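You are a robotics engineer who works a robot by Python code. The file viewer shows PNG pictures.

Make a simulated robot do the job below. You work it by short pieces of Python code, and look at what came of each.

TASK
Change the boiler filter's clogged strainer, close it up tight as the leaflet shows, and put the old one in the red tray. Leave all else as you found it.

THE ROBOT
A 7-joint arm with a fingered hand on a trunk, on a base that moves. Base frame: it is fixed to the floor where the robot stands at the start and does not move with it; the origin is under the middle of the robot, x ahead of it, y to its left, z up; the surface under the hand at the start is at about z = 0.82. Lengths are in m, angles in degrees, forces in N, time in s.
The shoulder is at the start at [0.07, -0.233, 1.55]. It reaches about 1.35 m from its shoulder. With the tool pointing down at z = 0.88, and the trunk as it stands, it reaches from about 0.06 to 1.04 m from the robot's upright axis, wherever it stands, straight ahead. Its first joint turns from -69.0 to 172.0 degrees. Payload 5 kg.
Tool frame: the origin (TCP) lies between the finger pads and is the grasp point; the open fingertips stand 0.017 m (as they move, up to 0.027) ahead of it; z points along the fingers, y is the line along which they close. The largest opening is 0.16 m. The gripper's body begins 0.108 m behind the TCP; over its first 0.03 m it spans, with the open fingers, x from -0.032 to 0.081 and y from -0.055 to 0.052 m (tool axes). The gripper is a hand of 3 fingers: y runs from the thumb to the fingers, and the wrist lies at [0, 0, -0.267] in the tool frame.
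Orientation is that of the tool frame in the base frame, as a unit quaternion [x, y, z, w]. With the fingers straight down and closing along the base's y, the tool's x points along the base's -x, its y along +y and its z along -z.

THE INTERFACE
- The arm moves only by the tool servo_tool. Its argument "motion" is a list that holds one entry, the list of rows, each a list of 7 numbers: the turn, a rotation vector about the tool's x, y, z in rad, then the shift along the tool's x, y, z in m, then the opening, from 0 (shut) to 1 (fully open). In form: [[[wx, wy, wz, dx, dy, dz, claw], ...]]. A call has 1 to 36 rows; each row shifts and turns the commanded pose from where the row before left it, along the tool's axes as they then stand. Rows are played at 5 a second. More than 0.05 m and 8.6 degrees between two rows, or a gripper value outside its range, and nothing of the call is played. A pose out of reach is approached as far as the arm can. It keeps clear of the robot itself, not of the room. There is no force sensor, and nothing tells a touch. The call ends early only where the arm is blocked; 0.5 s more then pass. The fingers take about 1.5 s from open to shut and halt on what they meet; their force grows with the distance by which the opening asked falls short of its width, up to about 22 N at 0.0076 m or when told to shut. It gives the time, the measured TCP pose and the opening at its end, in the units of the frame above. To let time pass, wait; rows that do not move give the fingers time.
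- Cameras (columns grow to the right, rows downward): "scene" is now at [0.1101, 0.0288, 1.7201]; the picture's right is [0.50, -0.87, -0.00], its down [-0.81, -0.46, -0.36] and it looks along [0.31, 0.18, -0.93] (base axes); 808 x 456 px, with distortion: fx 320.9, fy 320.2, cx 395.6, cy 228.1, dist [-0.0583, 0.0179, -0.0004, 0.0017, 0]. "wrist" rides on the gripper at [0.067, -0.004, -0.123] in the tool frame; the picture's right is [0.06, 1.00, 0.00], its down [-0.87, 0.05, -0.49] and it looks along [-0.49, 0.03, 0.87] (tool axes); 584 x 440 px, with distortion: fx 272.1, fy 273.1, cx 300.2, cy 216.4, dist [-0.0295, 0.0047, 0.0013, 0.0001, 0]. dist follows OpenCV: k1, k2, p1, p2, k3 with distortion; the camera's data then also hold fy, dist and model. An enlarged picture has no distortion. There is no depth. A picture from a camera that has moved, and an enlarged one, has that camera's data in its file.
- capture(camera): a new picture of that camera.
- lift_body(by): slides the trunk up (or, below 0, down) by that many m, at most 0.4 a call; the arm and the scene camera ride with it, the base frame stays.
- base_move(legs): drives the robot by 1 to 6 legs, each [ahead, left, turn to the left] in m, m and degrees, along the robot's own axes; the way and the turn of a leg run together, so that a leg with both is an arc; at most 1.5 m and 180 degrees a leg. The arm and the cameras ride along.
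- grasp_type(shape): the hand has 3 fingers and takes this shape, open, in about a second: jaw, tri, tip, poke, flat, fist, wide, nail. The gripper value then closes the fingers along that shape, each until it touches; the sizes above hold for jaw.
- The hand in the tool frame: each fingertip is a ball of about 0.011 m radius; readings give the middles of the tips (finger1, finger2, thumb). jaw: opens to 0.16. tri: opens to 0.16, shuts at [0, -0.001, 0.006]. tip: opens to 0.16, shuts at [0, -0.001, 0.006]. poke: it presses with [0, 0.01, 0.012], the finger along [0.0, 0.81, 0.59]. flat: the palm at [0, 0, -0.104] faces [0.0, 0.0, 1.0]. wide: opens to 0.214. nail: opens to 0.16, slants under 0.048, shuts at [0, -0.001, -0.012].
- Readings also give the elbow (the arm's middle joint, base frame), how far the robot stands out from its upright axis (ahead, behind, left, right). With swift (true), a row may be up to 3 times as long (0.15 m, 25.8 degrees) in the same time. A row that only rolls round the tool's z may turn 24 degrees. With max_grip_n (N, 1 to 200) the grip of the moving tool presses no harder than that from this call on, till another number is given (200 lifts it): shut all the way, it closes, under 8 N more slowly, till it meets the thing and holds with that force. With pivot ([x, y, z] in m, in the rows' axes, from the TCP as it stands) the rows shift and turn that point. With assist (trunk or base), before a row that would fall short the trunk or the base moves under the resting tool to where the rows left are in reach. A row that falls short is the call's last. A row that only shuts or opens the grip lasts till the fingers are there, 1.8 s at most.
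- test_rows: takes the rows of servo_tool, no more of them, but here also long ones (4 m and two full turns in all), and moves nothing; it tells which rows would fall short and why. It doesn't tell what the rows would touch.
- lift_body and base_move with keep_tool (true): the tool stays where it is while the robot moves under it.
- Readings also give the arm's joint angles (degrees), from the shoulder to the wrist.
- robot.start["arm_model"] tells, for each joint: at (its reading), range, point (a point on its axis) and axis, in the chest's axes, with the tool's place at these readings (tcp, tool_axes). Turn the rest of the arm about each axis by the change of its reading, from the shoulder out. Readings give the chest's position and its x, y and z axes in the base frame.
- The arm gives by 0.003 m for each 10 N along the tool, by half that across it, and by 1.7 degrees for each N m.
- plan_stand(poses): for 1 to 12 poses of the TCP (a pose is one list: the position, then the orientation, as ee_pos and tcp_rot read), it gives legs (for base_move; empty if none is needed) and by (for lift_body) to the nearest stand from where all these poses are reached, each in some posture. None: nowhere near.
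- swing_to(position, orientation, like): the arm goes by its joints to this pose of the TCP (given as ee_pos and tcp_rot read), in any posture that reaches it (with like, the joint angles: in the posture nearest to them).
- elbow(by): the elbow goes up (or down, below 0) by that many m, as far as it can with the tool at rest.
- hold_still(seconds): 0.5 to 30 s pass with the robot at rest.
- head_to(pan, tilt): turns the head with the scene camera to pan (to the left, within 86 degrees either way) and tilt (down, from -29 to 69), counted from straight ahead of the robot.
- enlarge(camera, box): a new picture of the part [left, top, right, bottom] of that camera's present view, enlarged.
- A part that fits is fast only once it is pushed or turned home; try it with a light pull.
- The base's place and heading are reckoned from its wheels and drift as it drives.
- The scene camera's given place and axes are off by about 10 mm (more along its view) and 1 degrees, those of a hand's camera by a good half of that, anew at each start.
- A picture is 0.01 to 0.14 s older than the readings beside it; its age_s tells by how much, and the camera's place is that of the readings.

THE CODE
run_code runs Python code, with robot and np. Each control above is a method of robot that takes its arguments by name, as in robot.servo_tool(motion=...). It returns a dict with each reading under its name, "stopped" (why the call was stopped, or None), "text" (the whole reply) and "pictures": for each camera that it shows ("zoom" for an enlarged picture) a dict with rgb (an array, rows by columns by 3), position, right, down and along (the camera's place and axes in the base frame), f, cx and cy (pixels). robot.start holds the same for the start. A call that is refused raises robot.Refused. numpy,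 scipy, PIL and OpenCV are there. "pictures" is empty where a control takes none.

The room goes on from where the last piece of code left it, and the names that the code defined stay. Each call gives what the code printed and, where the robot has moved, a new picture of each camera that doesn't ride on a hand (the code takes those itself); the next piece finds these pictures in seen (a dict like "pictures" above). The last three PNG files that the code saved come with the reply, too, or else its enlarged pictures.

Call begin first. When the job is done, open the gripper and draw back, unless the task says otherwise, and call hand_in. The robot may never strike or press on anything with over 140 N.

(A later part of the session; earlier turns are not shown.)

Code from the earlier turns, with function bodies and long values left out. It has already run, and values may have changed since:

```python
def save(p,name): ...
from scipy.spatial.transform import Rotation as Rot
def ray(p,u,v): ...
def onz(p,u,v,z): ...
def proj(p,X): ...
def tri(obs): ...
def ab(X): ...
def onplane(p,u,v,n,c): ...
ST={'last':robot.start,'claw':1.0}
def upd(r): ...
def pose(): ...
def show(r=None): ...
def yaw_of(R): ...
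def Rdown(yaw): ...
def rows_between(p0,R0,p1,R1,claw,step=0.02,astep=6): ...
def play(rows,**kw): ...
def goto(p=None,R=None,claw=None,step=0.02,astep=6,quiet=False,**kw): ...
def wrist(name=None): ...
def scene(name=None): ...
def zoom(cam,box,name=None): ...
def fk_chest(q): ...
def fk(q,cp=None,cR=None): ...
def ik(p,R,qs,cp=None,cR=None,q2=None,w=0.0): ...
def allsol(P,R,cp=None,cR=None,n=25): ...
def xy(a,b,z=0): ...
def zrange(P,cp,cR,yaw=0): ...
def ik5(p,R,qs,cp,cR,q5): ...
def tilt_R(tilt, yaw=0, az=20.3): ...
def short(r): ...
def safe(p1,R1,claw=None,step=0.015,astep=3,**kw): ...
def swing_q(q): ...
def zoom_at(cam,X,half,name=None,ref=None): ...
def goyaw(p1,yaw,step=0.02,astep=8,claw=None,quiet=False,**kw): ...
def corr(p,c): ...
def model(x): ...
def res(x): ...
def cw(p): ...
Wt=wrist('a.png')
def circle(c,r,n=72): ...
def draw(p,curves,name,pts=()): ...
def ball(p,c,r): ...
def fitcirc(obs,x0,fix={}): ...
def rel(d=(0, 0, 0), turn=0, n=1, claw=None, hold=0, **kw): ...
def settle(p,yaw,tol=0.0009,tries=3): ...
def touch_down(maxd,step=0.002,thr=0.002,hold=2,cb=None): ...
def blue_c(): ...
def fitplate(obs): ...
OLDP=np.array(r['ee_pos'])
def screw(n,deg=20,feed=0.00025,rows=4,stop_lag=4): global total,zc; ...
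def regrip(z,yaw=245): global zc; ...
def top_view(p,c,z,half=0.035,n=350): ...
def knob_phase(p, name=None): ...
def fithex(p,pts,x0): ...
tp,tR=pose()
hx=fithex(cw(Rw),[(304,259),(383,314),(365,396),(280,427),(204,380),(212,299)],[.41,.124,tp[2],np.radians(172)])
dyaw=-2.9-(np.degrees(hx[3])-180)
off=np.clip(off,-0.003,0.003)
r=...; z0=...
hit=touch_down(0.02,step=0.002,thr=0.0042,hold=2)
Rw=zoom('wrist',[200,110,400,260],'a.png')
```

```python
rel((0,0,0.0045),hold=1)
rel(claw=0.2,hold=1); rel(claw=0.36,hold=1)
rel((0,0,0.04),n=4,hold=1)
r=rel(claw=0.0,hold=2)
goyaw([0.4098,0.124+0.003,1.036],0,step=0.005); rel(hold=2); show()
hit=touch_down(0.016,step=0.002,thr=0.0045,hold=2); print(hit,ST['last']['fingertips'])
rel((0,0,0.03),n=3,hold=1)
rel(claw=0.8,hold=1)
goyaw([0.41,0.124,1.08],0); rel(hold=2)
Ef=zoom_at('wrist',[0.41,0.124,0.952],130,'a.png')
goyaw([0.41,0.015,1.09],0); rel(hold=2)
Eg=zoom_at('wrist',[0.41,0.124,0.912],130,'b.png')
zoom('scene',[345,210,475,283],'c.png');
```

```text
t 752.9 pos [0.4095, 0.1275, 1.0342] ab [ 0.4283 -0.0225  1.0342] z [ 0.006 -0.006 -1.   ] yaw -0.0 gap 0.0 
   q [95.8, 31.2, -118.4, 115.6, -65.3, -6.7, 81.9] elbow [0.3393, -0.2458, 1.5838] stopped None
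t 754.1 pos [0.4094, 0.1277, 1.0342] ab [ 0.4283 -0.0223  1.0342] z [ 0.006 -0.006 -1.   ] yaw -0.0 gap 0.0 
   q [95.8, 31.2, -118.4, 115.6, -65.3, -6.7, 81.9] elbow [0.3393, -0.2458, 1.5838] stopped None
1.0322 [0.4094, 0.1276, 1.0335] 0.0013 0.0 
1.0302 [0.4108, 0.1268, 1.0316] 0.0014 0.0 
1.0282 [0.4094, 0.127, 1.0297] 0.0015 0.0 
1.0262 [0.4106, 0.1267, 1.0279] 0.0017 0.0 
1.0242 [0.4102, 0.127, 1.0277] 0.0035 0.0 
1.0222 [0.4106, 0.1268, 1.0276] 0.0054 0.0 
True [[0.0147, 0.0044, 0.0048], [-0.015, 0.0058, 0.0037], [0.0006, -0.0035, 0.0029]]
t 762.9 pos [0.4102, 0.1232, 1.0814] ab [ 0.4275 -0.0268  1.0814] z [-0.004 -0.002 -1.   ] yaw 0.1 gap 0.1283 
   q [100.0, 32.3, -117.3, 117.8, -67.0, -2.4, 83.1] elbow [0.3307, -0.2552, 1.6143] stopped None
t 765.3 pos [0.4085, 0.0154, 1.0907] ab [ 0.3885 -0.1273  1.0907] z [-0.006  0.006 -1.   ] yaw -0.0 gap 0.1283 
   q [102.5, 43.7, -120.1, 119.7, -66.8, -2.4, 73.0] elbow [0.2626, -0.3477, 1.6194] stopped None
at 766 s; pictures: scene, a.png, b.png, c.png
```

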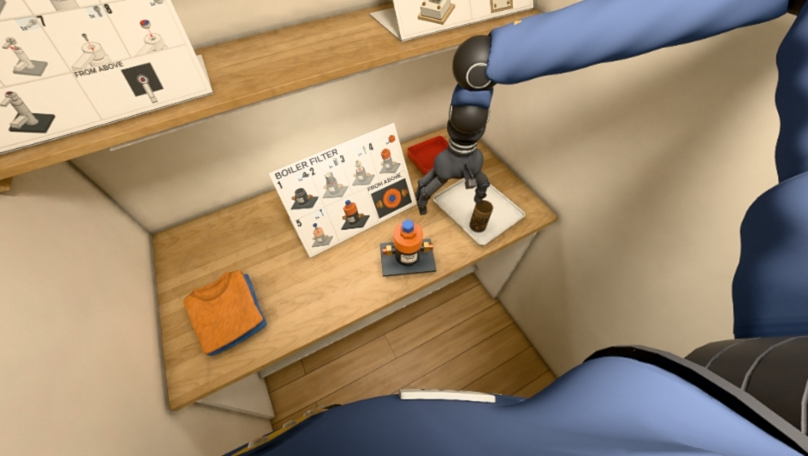

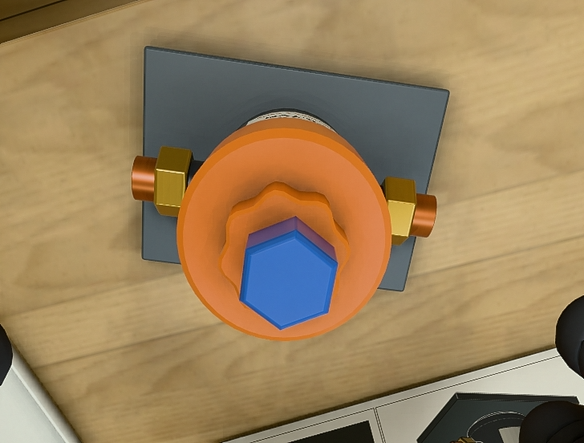

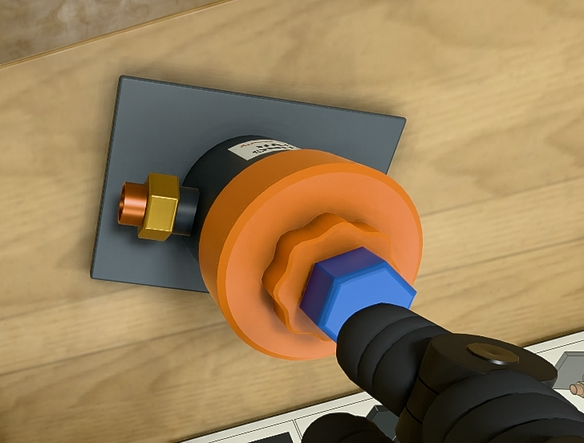

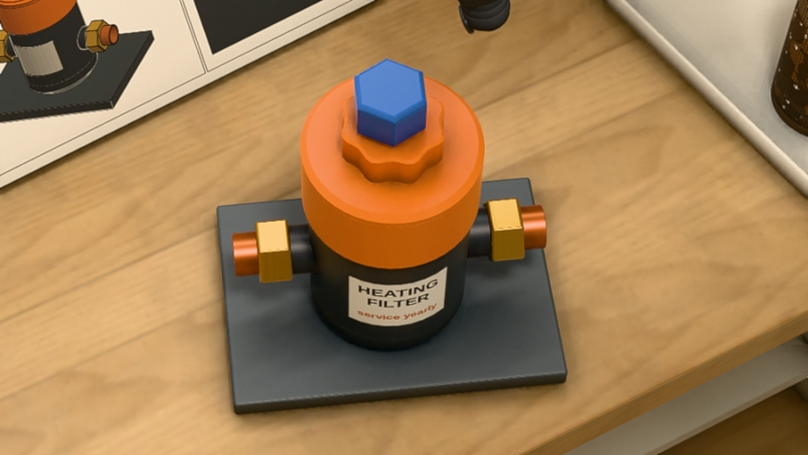

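```python
goyaw(xy(0.47,-0.32,1.05),20,claw=0.6); rel(hold=2)
Wr=wrist('a.png')
for uv in [(243,256),(347,261),(341,337),(243,335)]: print('red from earlier view',ab(onz(cw(Wt),*uv,0.856)))
qc=np.array(ST['last']['joint angles'])
def Rt(tilt,az): return Rot.from_euler('z',az,degrees=True)*Rot.from_euler('y',-tilt,degrees=True)*Rot.from_quat([0,1,0,0])
print(Rt(40,0).as_matrix()[:,2])
for nm,P,az in [('pick',xy(0.415,-0.3016,0.905),0),('pick',xy(0.415,-0.3016,0.905),-25),('mid',xy(0.6,-0.33,0.97),0),('over',xy(0.775,-0.36,0.96),0),('down',xy(0.775,-0.36,0.905),0)]:
    for q5 in [-70,-50,-30]:
        q,e=ik5(P,Rt(40,az),qc,None,None,q5); pts=fk(q)[2]
        print(nm,az,np.round(q),round(e,2),'elbow',np.round(ab(pts[3]),2),'j5',np.round(ab(pts[4]),2),'wrist',np.round(ab(pts[5]),2))
```

```text
t 768.6 pos [0.5507, -0.1363, 1.0505] ab [ 0.4692 -0.3189  1.0505] z [-0.0086  0.0025 -1.    ] yaw 20.1 gap 0.0952 
   q [101.4, 46.1, -125.7, 95.6, -62.4, 5.2, 28.0] elbow [0.2469, -0.3678, 1.6121] stopped None
red from earlier view [ 0.6791 -0.431   0.856 ]
red from earlier view [ 0.6782 -0.275   0.856 ]
red from earlier view [ 0.8487 -0.2602  0.856 ]
red from earlier view [ 0.8548 -0.4372  0.856 ]
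[ 0.6428  0.     -0.766 ]
pick 0 [ -4.   6.  19. 111. -42. -63. -61.] 0.09 elbow [-0.17 -0.    0.99] j5 [ 0.16 -0.25  1.09] wrist [ 0.25 -0.24  1.11]
pick 0 [ -4.   7.  19. 111. -41. -63. -61.] 0.03 elbow [-0.17 -0.    0.99] j5 [ 0.16 -0.25  1.09] wrist [ 0.25 -0.24  1.11]
pick 0 [ -0.  46. -19. 111. -30. -51. -19.] 0.0 elbow [-0.25 -0.32  1.15] j5 [ 0.18 -0.29  1.14] wrist [ 0.25 -0.24  1.11]
pick -25 [  63.   56. -103.  111.  -40.  -63.   59.] 0.1 elbow [-0.01 -0.46  1.39] j5 [ 0.28 -0.23  1.19] wrist [ 0.3  -0.18  1.11]
pick -25 [  64.   56. -104.  111.  -39.  -63.   59.] 0.04 elbow [-0.01 -0.46  1.39] j5 [ 0.28 -0.23  1.19] wrist [ 0.29 -0.18  1.11]
pick -25 [  93.   40. -147.  111.  -34.  -55.   86.] 0.01 elbow [ 0.16 -0.41  1.54] j5 [ 0.31 -0.2   1.2 ] wrist [ 0.29 -0.18  1.11]
mid 0 [ 20.  31. -15.  95. -45. -57. -23.] 0.05 elbow [-0.05 -0.27  1.11] j5 [ 0.36 -0.32  1.19] wrist [ 0.44 -0.27  1.17]
mid 0 [ 20.  32. -15.  95. -45. -57. -23.] 0.01 elbow [-0.05 -0.27  1.11] j5 [ 0.36 -0.32  1.19] wrist [ 0.44 -0.27  1.17]
mid 0 [ 68.  53. -96.  97. -30. -38.  23.] 0.0 elbow [ 0.03 -0.45  1.41] j5 [ 0.39 -0.31  1.25] wrist [ 0.44 -0.27  1.17]
over 0 [ 48.  33. -50.  68. -37. -41. -12.] 0.04 elbow [ 0.12 -0.33  1.24] j5 [ 0.54 -0.34  1.21] wrist [ 0.61 -0.3   1.16]
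over 0 [ 48.  33. -50.  68. -37. -41. -12.] 0.02 elbow [ 0.12 -0.33  1.24] j5 [ 0.54 -0.34  1.21] wrist [ 0.61 -0.3   1.16]
over 0 [  74.   37. -101.   69.  -30.  -24.   23.] 0.0 elbow [ 0.18 -0.38  1.41] j5 [ 0.56 -0.32  1.24] wrist [ 0.61 -0.3   1.16]
down 0 [ 48.  32. -55.  63. -31. -37. -13.] 0.05 elbow [ 0.12 -0.32  1.24] j5 [ 0.54 -0.33  1.16] wrist [ 0.61 -0.3   1.11]
down 0 [ 48.  32. -55.  63. -31. -37. -13.] 0.02 elbow [ 0.12 -0.32  1.24] j5 [ 0.54 -0.33  1.16] wrist [ 0.61 -0.3   1.11]
down 0 [ 57.  35. -74.  64. -30. -31.   2.] 0.0 elbow [ 0.14 -0.35  1.3 ] j5 [ 0.55 -0.33  1.17] wrist [ 0.61 -0.3   1.11]
at 769 s; pictures: scene, a.png
```

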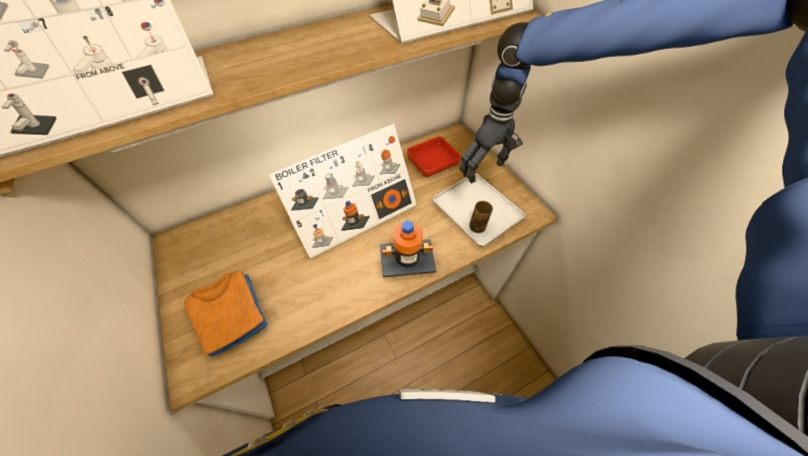

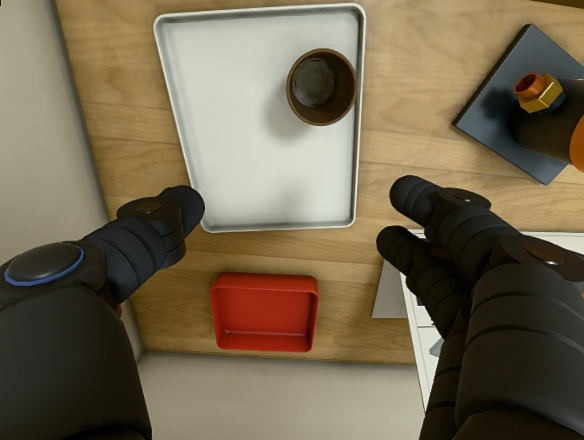

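```python
for u1,u2 in [((211,286),(240,268)),((319,291),(348,274)),((311,351),(339,337)),((215,348),(243,334))]:
    X,e=tri([(cw(Wr),*u1),(cw(Wt),*u2)]); print(ab(X),ab(onz(cw(Wr),*u1,0.856)))
c=fitcirc([(cw(Wr),[(286,88),(357,86),(323,48),(320,126)])],[.494,-.139,.931,.0285],fix=dict(z=0.931))
OP=np.array([c[0],c[1],0.905]); print(ab(OP),OLDP)
RP=Rt(35,-10)
ok=safe(OP+[0,0,0.10],RP,claw=0.56,step=0.012,astep=3)
print('elbow',ab(np.array(ST['last']['elbow'])))
if ok:
    ok=safe(OP+[0,0,0.055],RP,step=0.01); rel(hold=2)
    Wo=wrist('a.png'); zoom_at('scene',OP,80,'b.png')
```

```text
[ 0.6978 -0.4349  0.8616] [ 0.7036 -0.4367  0.856 ]
[ 0.7057 -0.2688  0.8525] [ 0.7023 -0.2695  0.856 ]
[ 0.8172 -0.2718  0.8797] [ 0.8489 -0.2685  0.856 ]
[ 0.8123 -0.4309  0.8856] [ 0.8526 -0.4426  0.856 ]
circle [ 0.4934 -0.1404  0.931   0.0289] res [-0.1 -0.1  0.1  0.1]
[ 0.4141 -0.3028  0.905 ] [ 0.4942 -0.1388  0.93  ]
t 772.9 pos [0.4942, -0.1418, 1.0033] ab [ 0.4143 -0.3044  1.0033] z [ 0.5687 -0.1007 -0.8163] yaw -9.9 gap 0.0896 
   q [88.4, 61.4, -122.3, 119.2, -38.3, -47.0, 51.4] elbow [0.1391, -0.4588, 1.5244] stopped None
elbow [-0.0287 -0.4786  1.5244]
t 774.6 pos [0.4949, -0.1376, 0.9612] ab [ 0.4164 -0.3008  0.9612] z [ 0.5653 -0.1017 -0.8186] yaw -10.1 gap 0.0896 
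   q [85.5, 59.7, -124.0, 116.5, -32.6, -47.8, 48.8] elbow [0.1547, -0.4524, 1.5054] stopped None
at 775 s; pictures: scene, a.png, b.png
```

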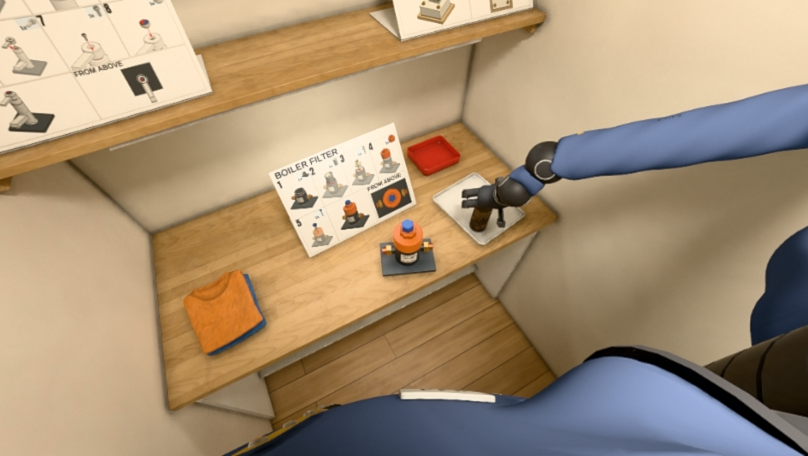

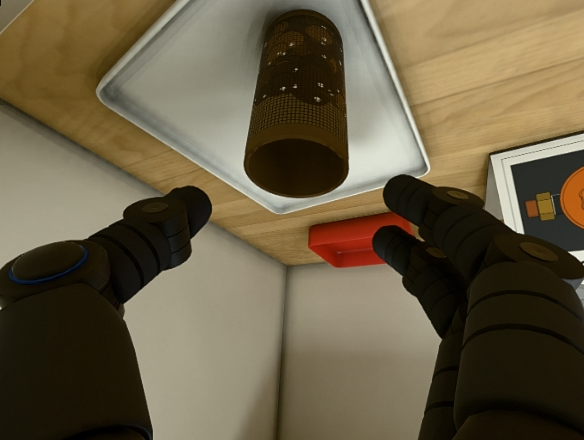

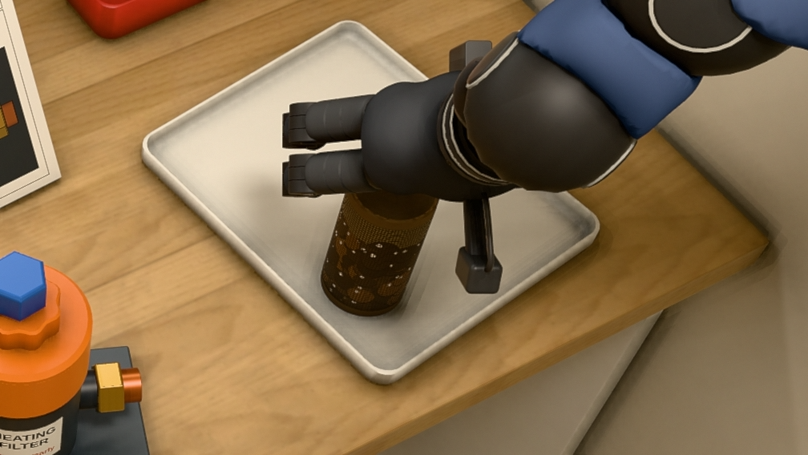

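```python
c=fitcirc([(cw(Wo),[(244,165),(349,167),(297,197),(297,135)])],[.494,-.139,.931,.0285],fix=dict(z=0.931))
azv=np.array([np.cos(np.radians(-10)),np.sin(np.radians(-10)),0])
GP=np.array([(c[0]+OP[0])/2,(c[1]+OP[1])/2,0.908])-0.0035*azv+RP.apply([0,-0.001,0])
safe(GP,RP,step=0.008); rel(hold=2); safe(GP,RP); rel(hold=1)
wrist('a.png')
r=rel(claw=0.0,hold=3,max_grip_n=10); show(r); print(r['fingertips']); GZ=r['ee_pos'][2]
Wg0=wrist('b.png')
r=rel((0,0,0.06),n=6,hold=1); show(r)
Wg1=wrist('c.png')
```

```text
circle [ 0.4909 -0.1398  0.931   0.0285] res [ 0.2  0.2 -0.4 -0.3]
t 777.2 pos [0.4881, -0.1414, 0.9062] ab [ 0.4087 -0.302   0.9062] z [ 0.5653 -0.1017 -0.8186] yaw -10.1 gap 0.0896 
   q [78.2, 59.1, -122.3, 112.7, -24.7, -48.8, 42.1] elbow [0.1472, -0.4471, 1.4677] stopped None
t 778.4 pos [0.4893, -0.1408, 0.9077] ab [ 0.4101 -0.3018  0.9077] z [ 0.5653 -0.1017 -0.8186] yaw -10.1 gap 0.0896 
   q [78.4, 59.1, -122.1, 112.9, -25.1, -48.9, 42.3] elbow [0.1478, -0.449, 1.4637] stopped None
t 781.5 pos [0.4895, -0.1407, 0.9075] ab [ 0.4103 -0.3018  0.9075] z [ 0.5653 -0.1017 -0.8186] yaw -10.1 gap 0.0498 
   q [78.4, 59.1, -122.1, 112.9, -25.1, -48.9, 42.3] elbow [0.1478, -0.449, 1.4637] stopped None
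[[0.0149, 0.0354, 0.006], [-0.015, 0.0369, 0.0057], [-0.0001, -0.0366, 0.0051]]
t 783.4 pos [0.4882, -0.1412, 0.968] ab [ 0.4089 -0.3018  0.968 ] z [ 0.5653 -0.1017 -0.8186] yaw -10.1 gap 0.0498 
   q [82.2, 61.7, -119.4, 117.3, -34.0, -48.6, 47.1] elbow [0.1334, -0.4631, 1.4943] stopped None
at 783 s; pictures: scene, a.png, b.png, c.png
```

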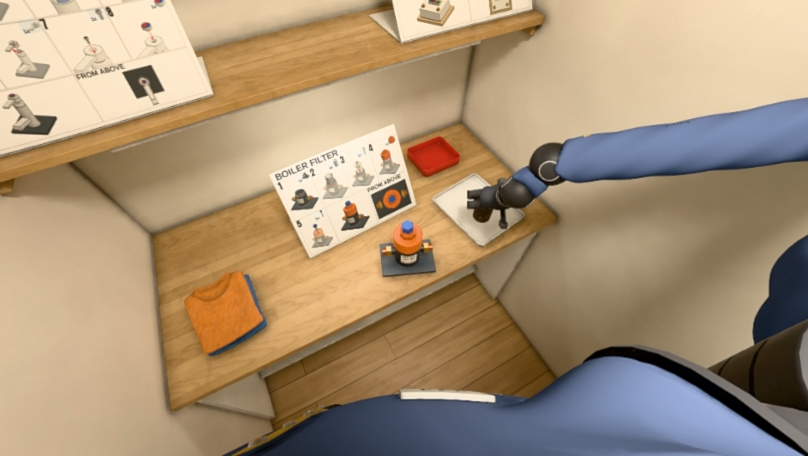

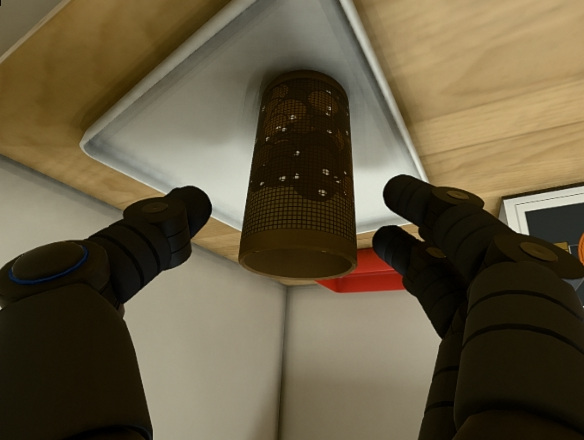

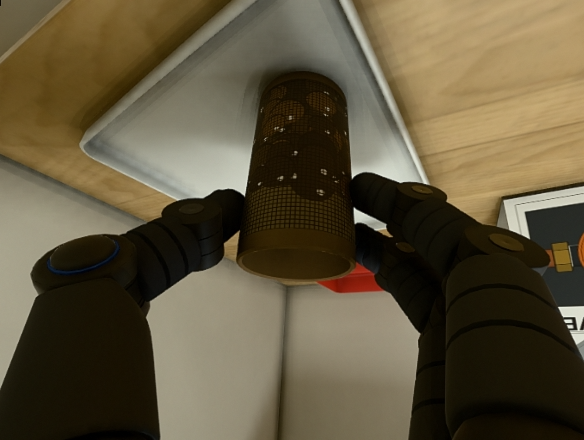

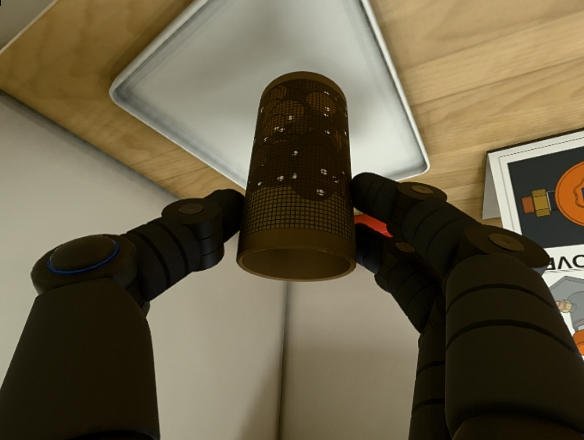

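```python
RQ=Rt(35,0)
def clear():
    pts=fk(np.array(ST['last']['joint angles']))[2]; print('   elbow',np.round(ab(pts[3]),3),'j5',np.round(ab(pts[4]),3),'wrist',np.round(ab(pts[5]),3))
safe(xy(0.62,-0.345,0.965),RQ,step=0.012); clear()
wrist('a.png')
ok=safe(xy(0.772,-0.353,0.962),RQ,step=0.01); clear(); rel(hold=1)
wrist('b.png'); zoom('scene',[385,90,525,200],'c.png');
```

```text
t 787.4 pos [0.7012, -0.1085, 0.9662] ab [ 0.62   -0.345   0.9662] z [ 0.5723  0.0101 -0.82  ] yaw 0.3 gap 0.0498 
   q [83.4, 48.3, -115.6, 92.0, -31.0, -27.8, 34.6] elbow [0.2349, -0.3803, 1.492] stopped None
   elbow [ 0.091 -0.444  1.489] j5 [ 0.435 -0.317  1.272] wrist [ 0.474 -0.292  1.19 ]
t 791.1 pos [0.8462, -0.0627, 0.9625] ab [ 0.7719 -0.3524  0.9625] z [ 0.5759 -0.0025 -0.8175] yaw -0.1 gap 0.0498 
   q [82.3, 34.0, -113.9, 69.3, -32.7, -17.7, 34.0] elbow [0.3188, -0.265, 1.4709] stopped None
   elbow [ 0.209 -0.369  1.468] j5 [ 0.579 -0.305  1.267] wrist [ 0.623 -0.297  1.185]
at 792 s; pictures: scene, a.png, b.png, c.png
```

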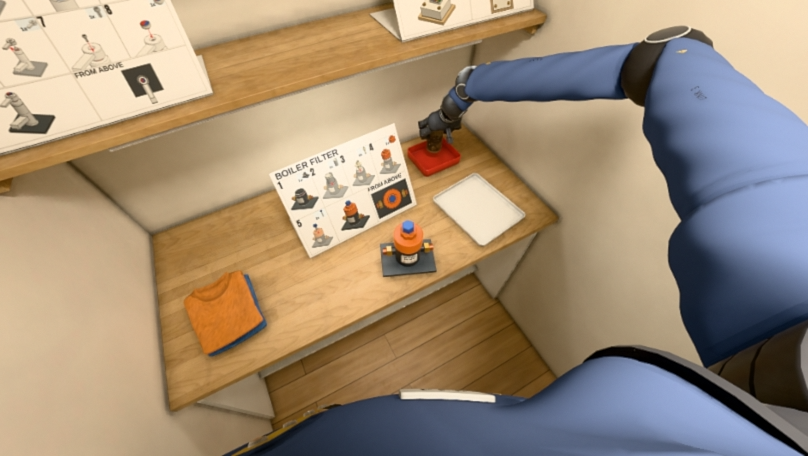

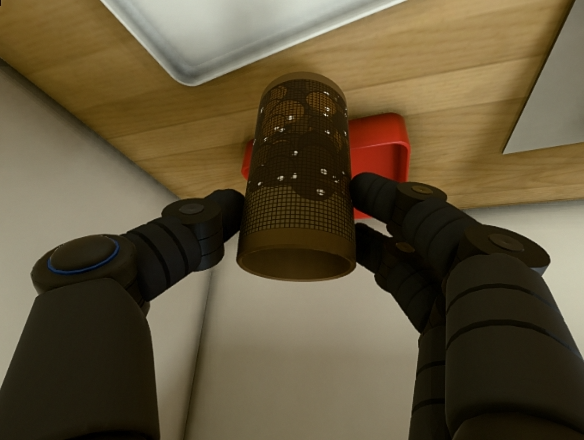

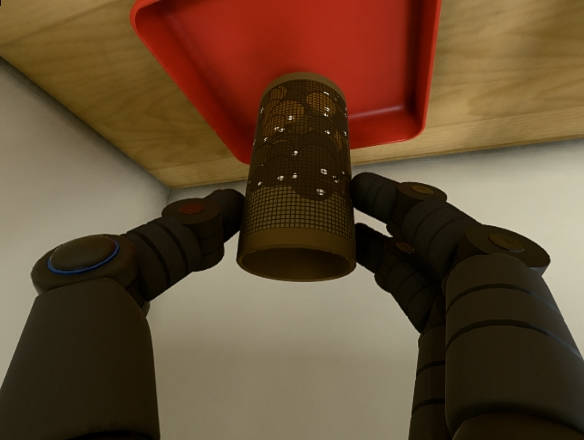

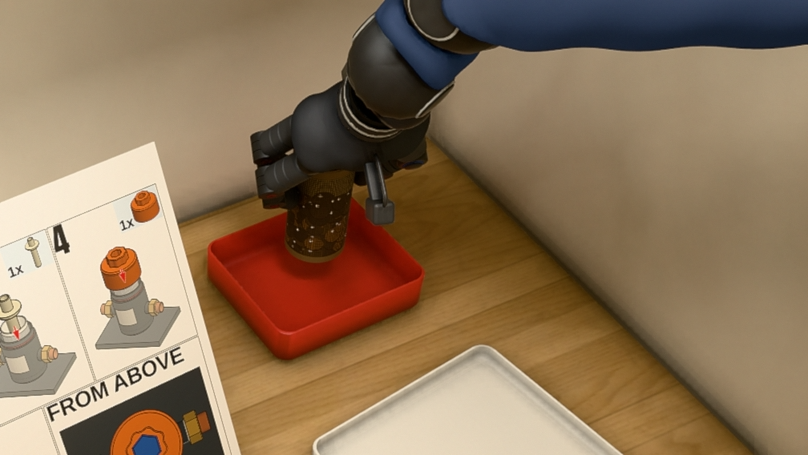

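```python
r=rel((0,0,-0.043),n=6,hold=2); show(r)
hit=touch_down(0.022,step=0.002,thr=0.0026); print(hit)
wrist('a.png'); zoom('scene',[395,115,485,180],'b.png');
```

```text
t 793.8 pos [0.8477, -0.0643, 0.9196] ab [ 0.7727 -0.3544  0.9196] z [ 0.5759 -0.0025 -0.8175] yaw -0.1 gap 0.0498 
   q [79.5, 32.3, -114.9, 65.5, -29.5, -17.0, 33.0] elbow [0.3232, -0.2563, 1.4445] stopped None
0.9176 [0.8468, -0.0643, 0.9174] -0.0002 0.0498 
0.9156 [0.8462, -0.0647, 0.9154] -0.0002 0.0498 
0.9136 [0.8467, -0.0619, 0.9139] 0.0003 0.0498 
0.9116 [0.8465, -0.0623, 0.9111] -0.0005 0.0498 
0.9096 [0.8451, -0.0629, 0.9079] -0.0017 0.0498 
0.9076 [0.8467, -0.0633, 0.908] 0.0004 0.0498 
0.9056 [0.8469, -0.0632, 0.9076] 0.002 0.0502 
0.9036 [0.8466, -0.0623, 0.908] 0.0044 0.0503 
True
at 800 s; pictures: scene, a.png, b.png
```

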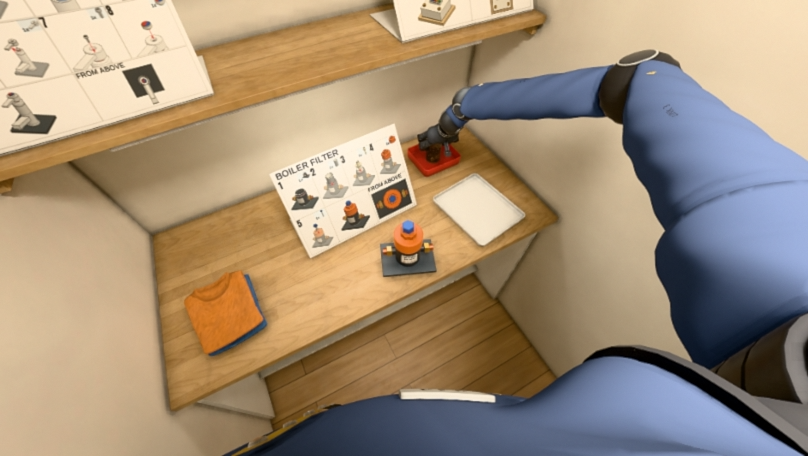

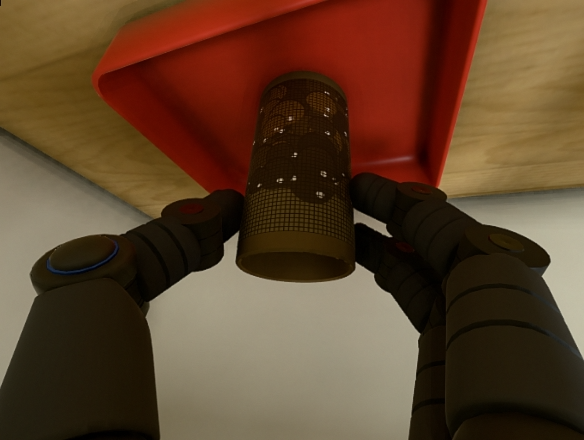

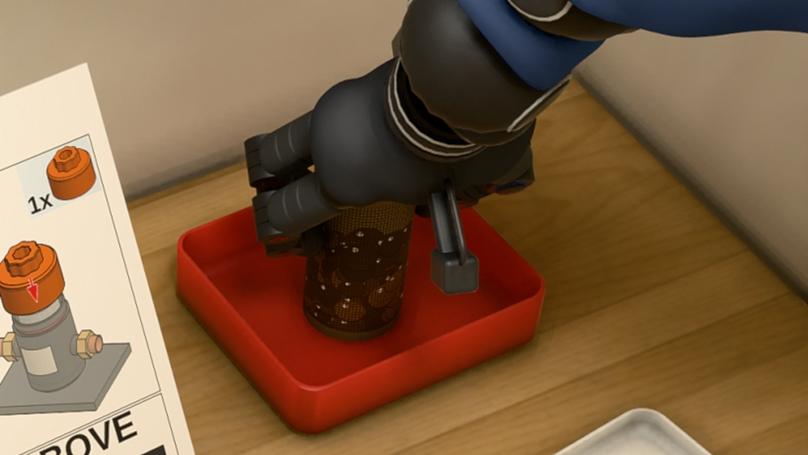

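```python
rel((0,0,0.004),hold=1)
rel(claw=0.36,hold=1); rel(claw=0.58,hold=1)
p,R=pose()
safe(p+R.apply([0,0,-0.07]),RQ,step=0.01); clear()
p,R=pose()
safe(p+[-0.16,0,0.02],RQ,step=0.015); clear()
safe(xy(0.50,-0.27,1.12),Rt(20,0),claw=0.8,step=0.015); clear()
r=rel(claw=1.0,hold=2,max_grip_n=200)
robot.hold_still(seconds=2)
wrist('a.png'); zoom('scene',[345,210,475,283],'b.png'); zoom('scene',[380,115,500,185],'c.png');
```

```text
t 804.7 pos [0.8068, -0.0632, 0.9646] ab [ 0.7348 -0.3392  0.9646] z [ 0.5775  0.0007 -0.8164] yaw -0.2 gap 0.0921 
   q [83.3, 37.7, -114.2, 77.2, -33.1, -21.7, 35.7] elbow [0.3038, -0.299, 1.4778] stopped None
   elbow [ 0.18  -0.39   1.473] j5 [ 0.542 -0.297  1.27 ] wrist [ 0.584 -0.282  1.187]
t 807.3 pos [0.6452, -0.0639, 0.9861] ab [ 0.583  -0.2838  0.9861] z [ 0.5723 -0.002  -0.82  ] yaw 0.3 gap 0.0921 
   q [85.4, 49.1, -115.9, 101.9, -36.0, -34.8, 40.9] elbow [0.2324, -0.3838, 1.497] stopped None
   elbow [ 0.083 -0.447  1.495] j5 [ 0.407 -0.26   1.291] wrist [ 0.435 -0.227  1.208]
t 810.0 pos [0.5638, -0.0797, 1.1191] ab [ 0.5011 -0.2704  1.1191] z [ 0.3408 -0.0003 -0.9402] yaw -0.1 gap 0.1256 
   q [98.4, 53.1, -112.1, 111.1, -62.8, -17.6, 55.3] elbow [0.2042, -0.4107, 1.5858] stopped None
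   elbow [ 0.048 -0.462  1.582] j5 [ 0.397 -0.248  1.465] wrist [ 0.411 -0.236  1.372]
at 813 s; pictures: scene, a.png, b.png, c.png
```

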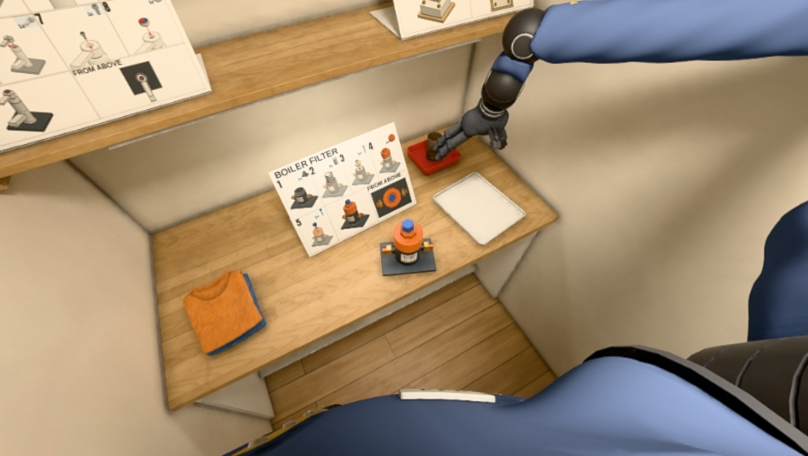

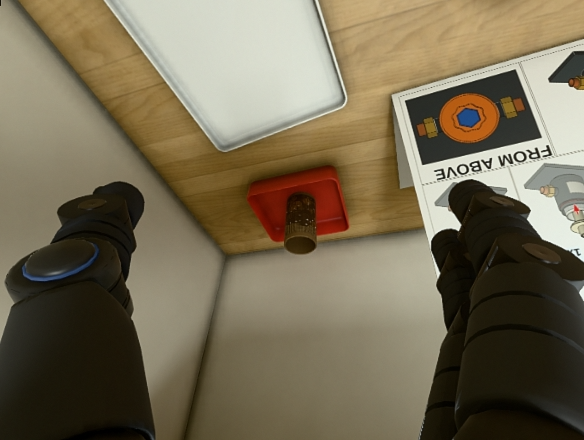

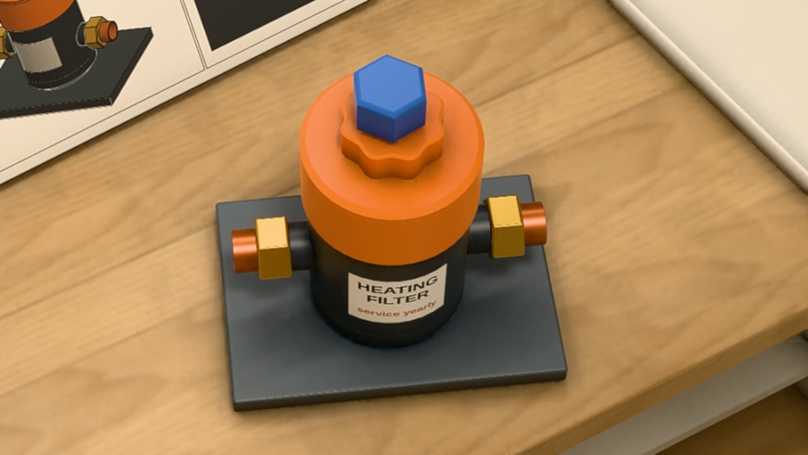

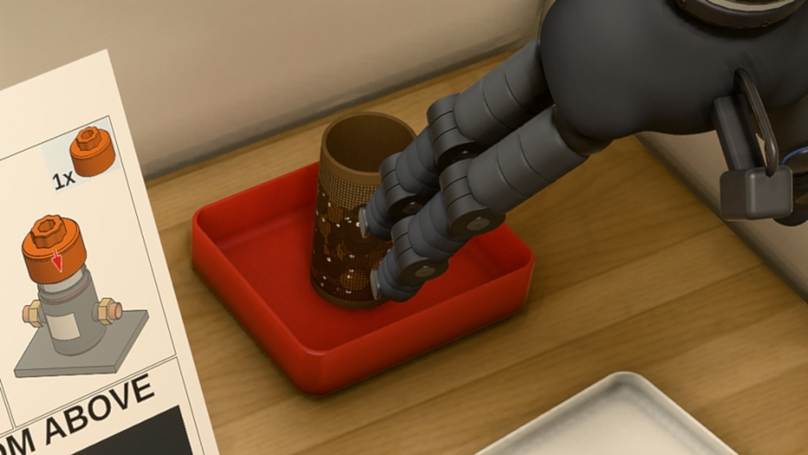

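Request:
hand_in()

```text
Handed in.
```

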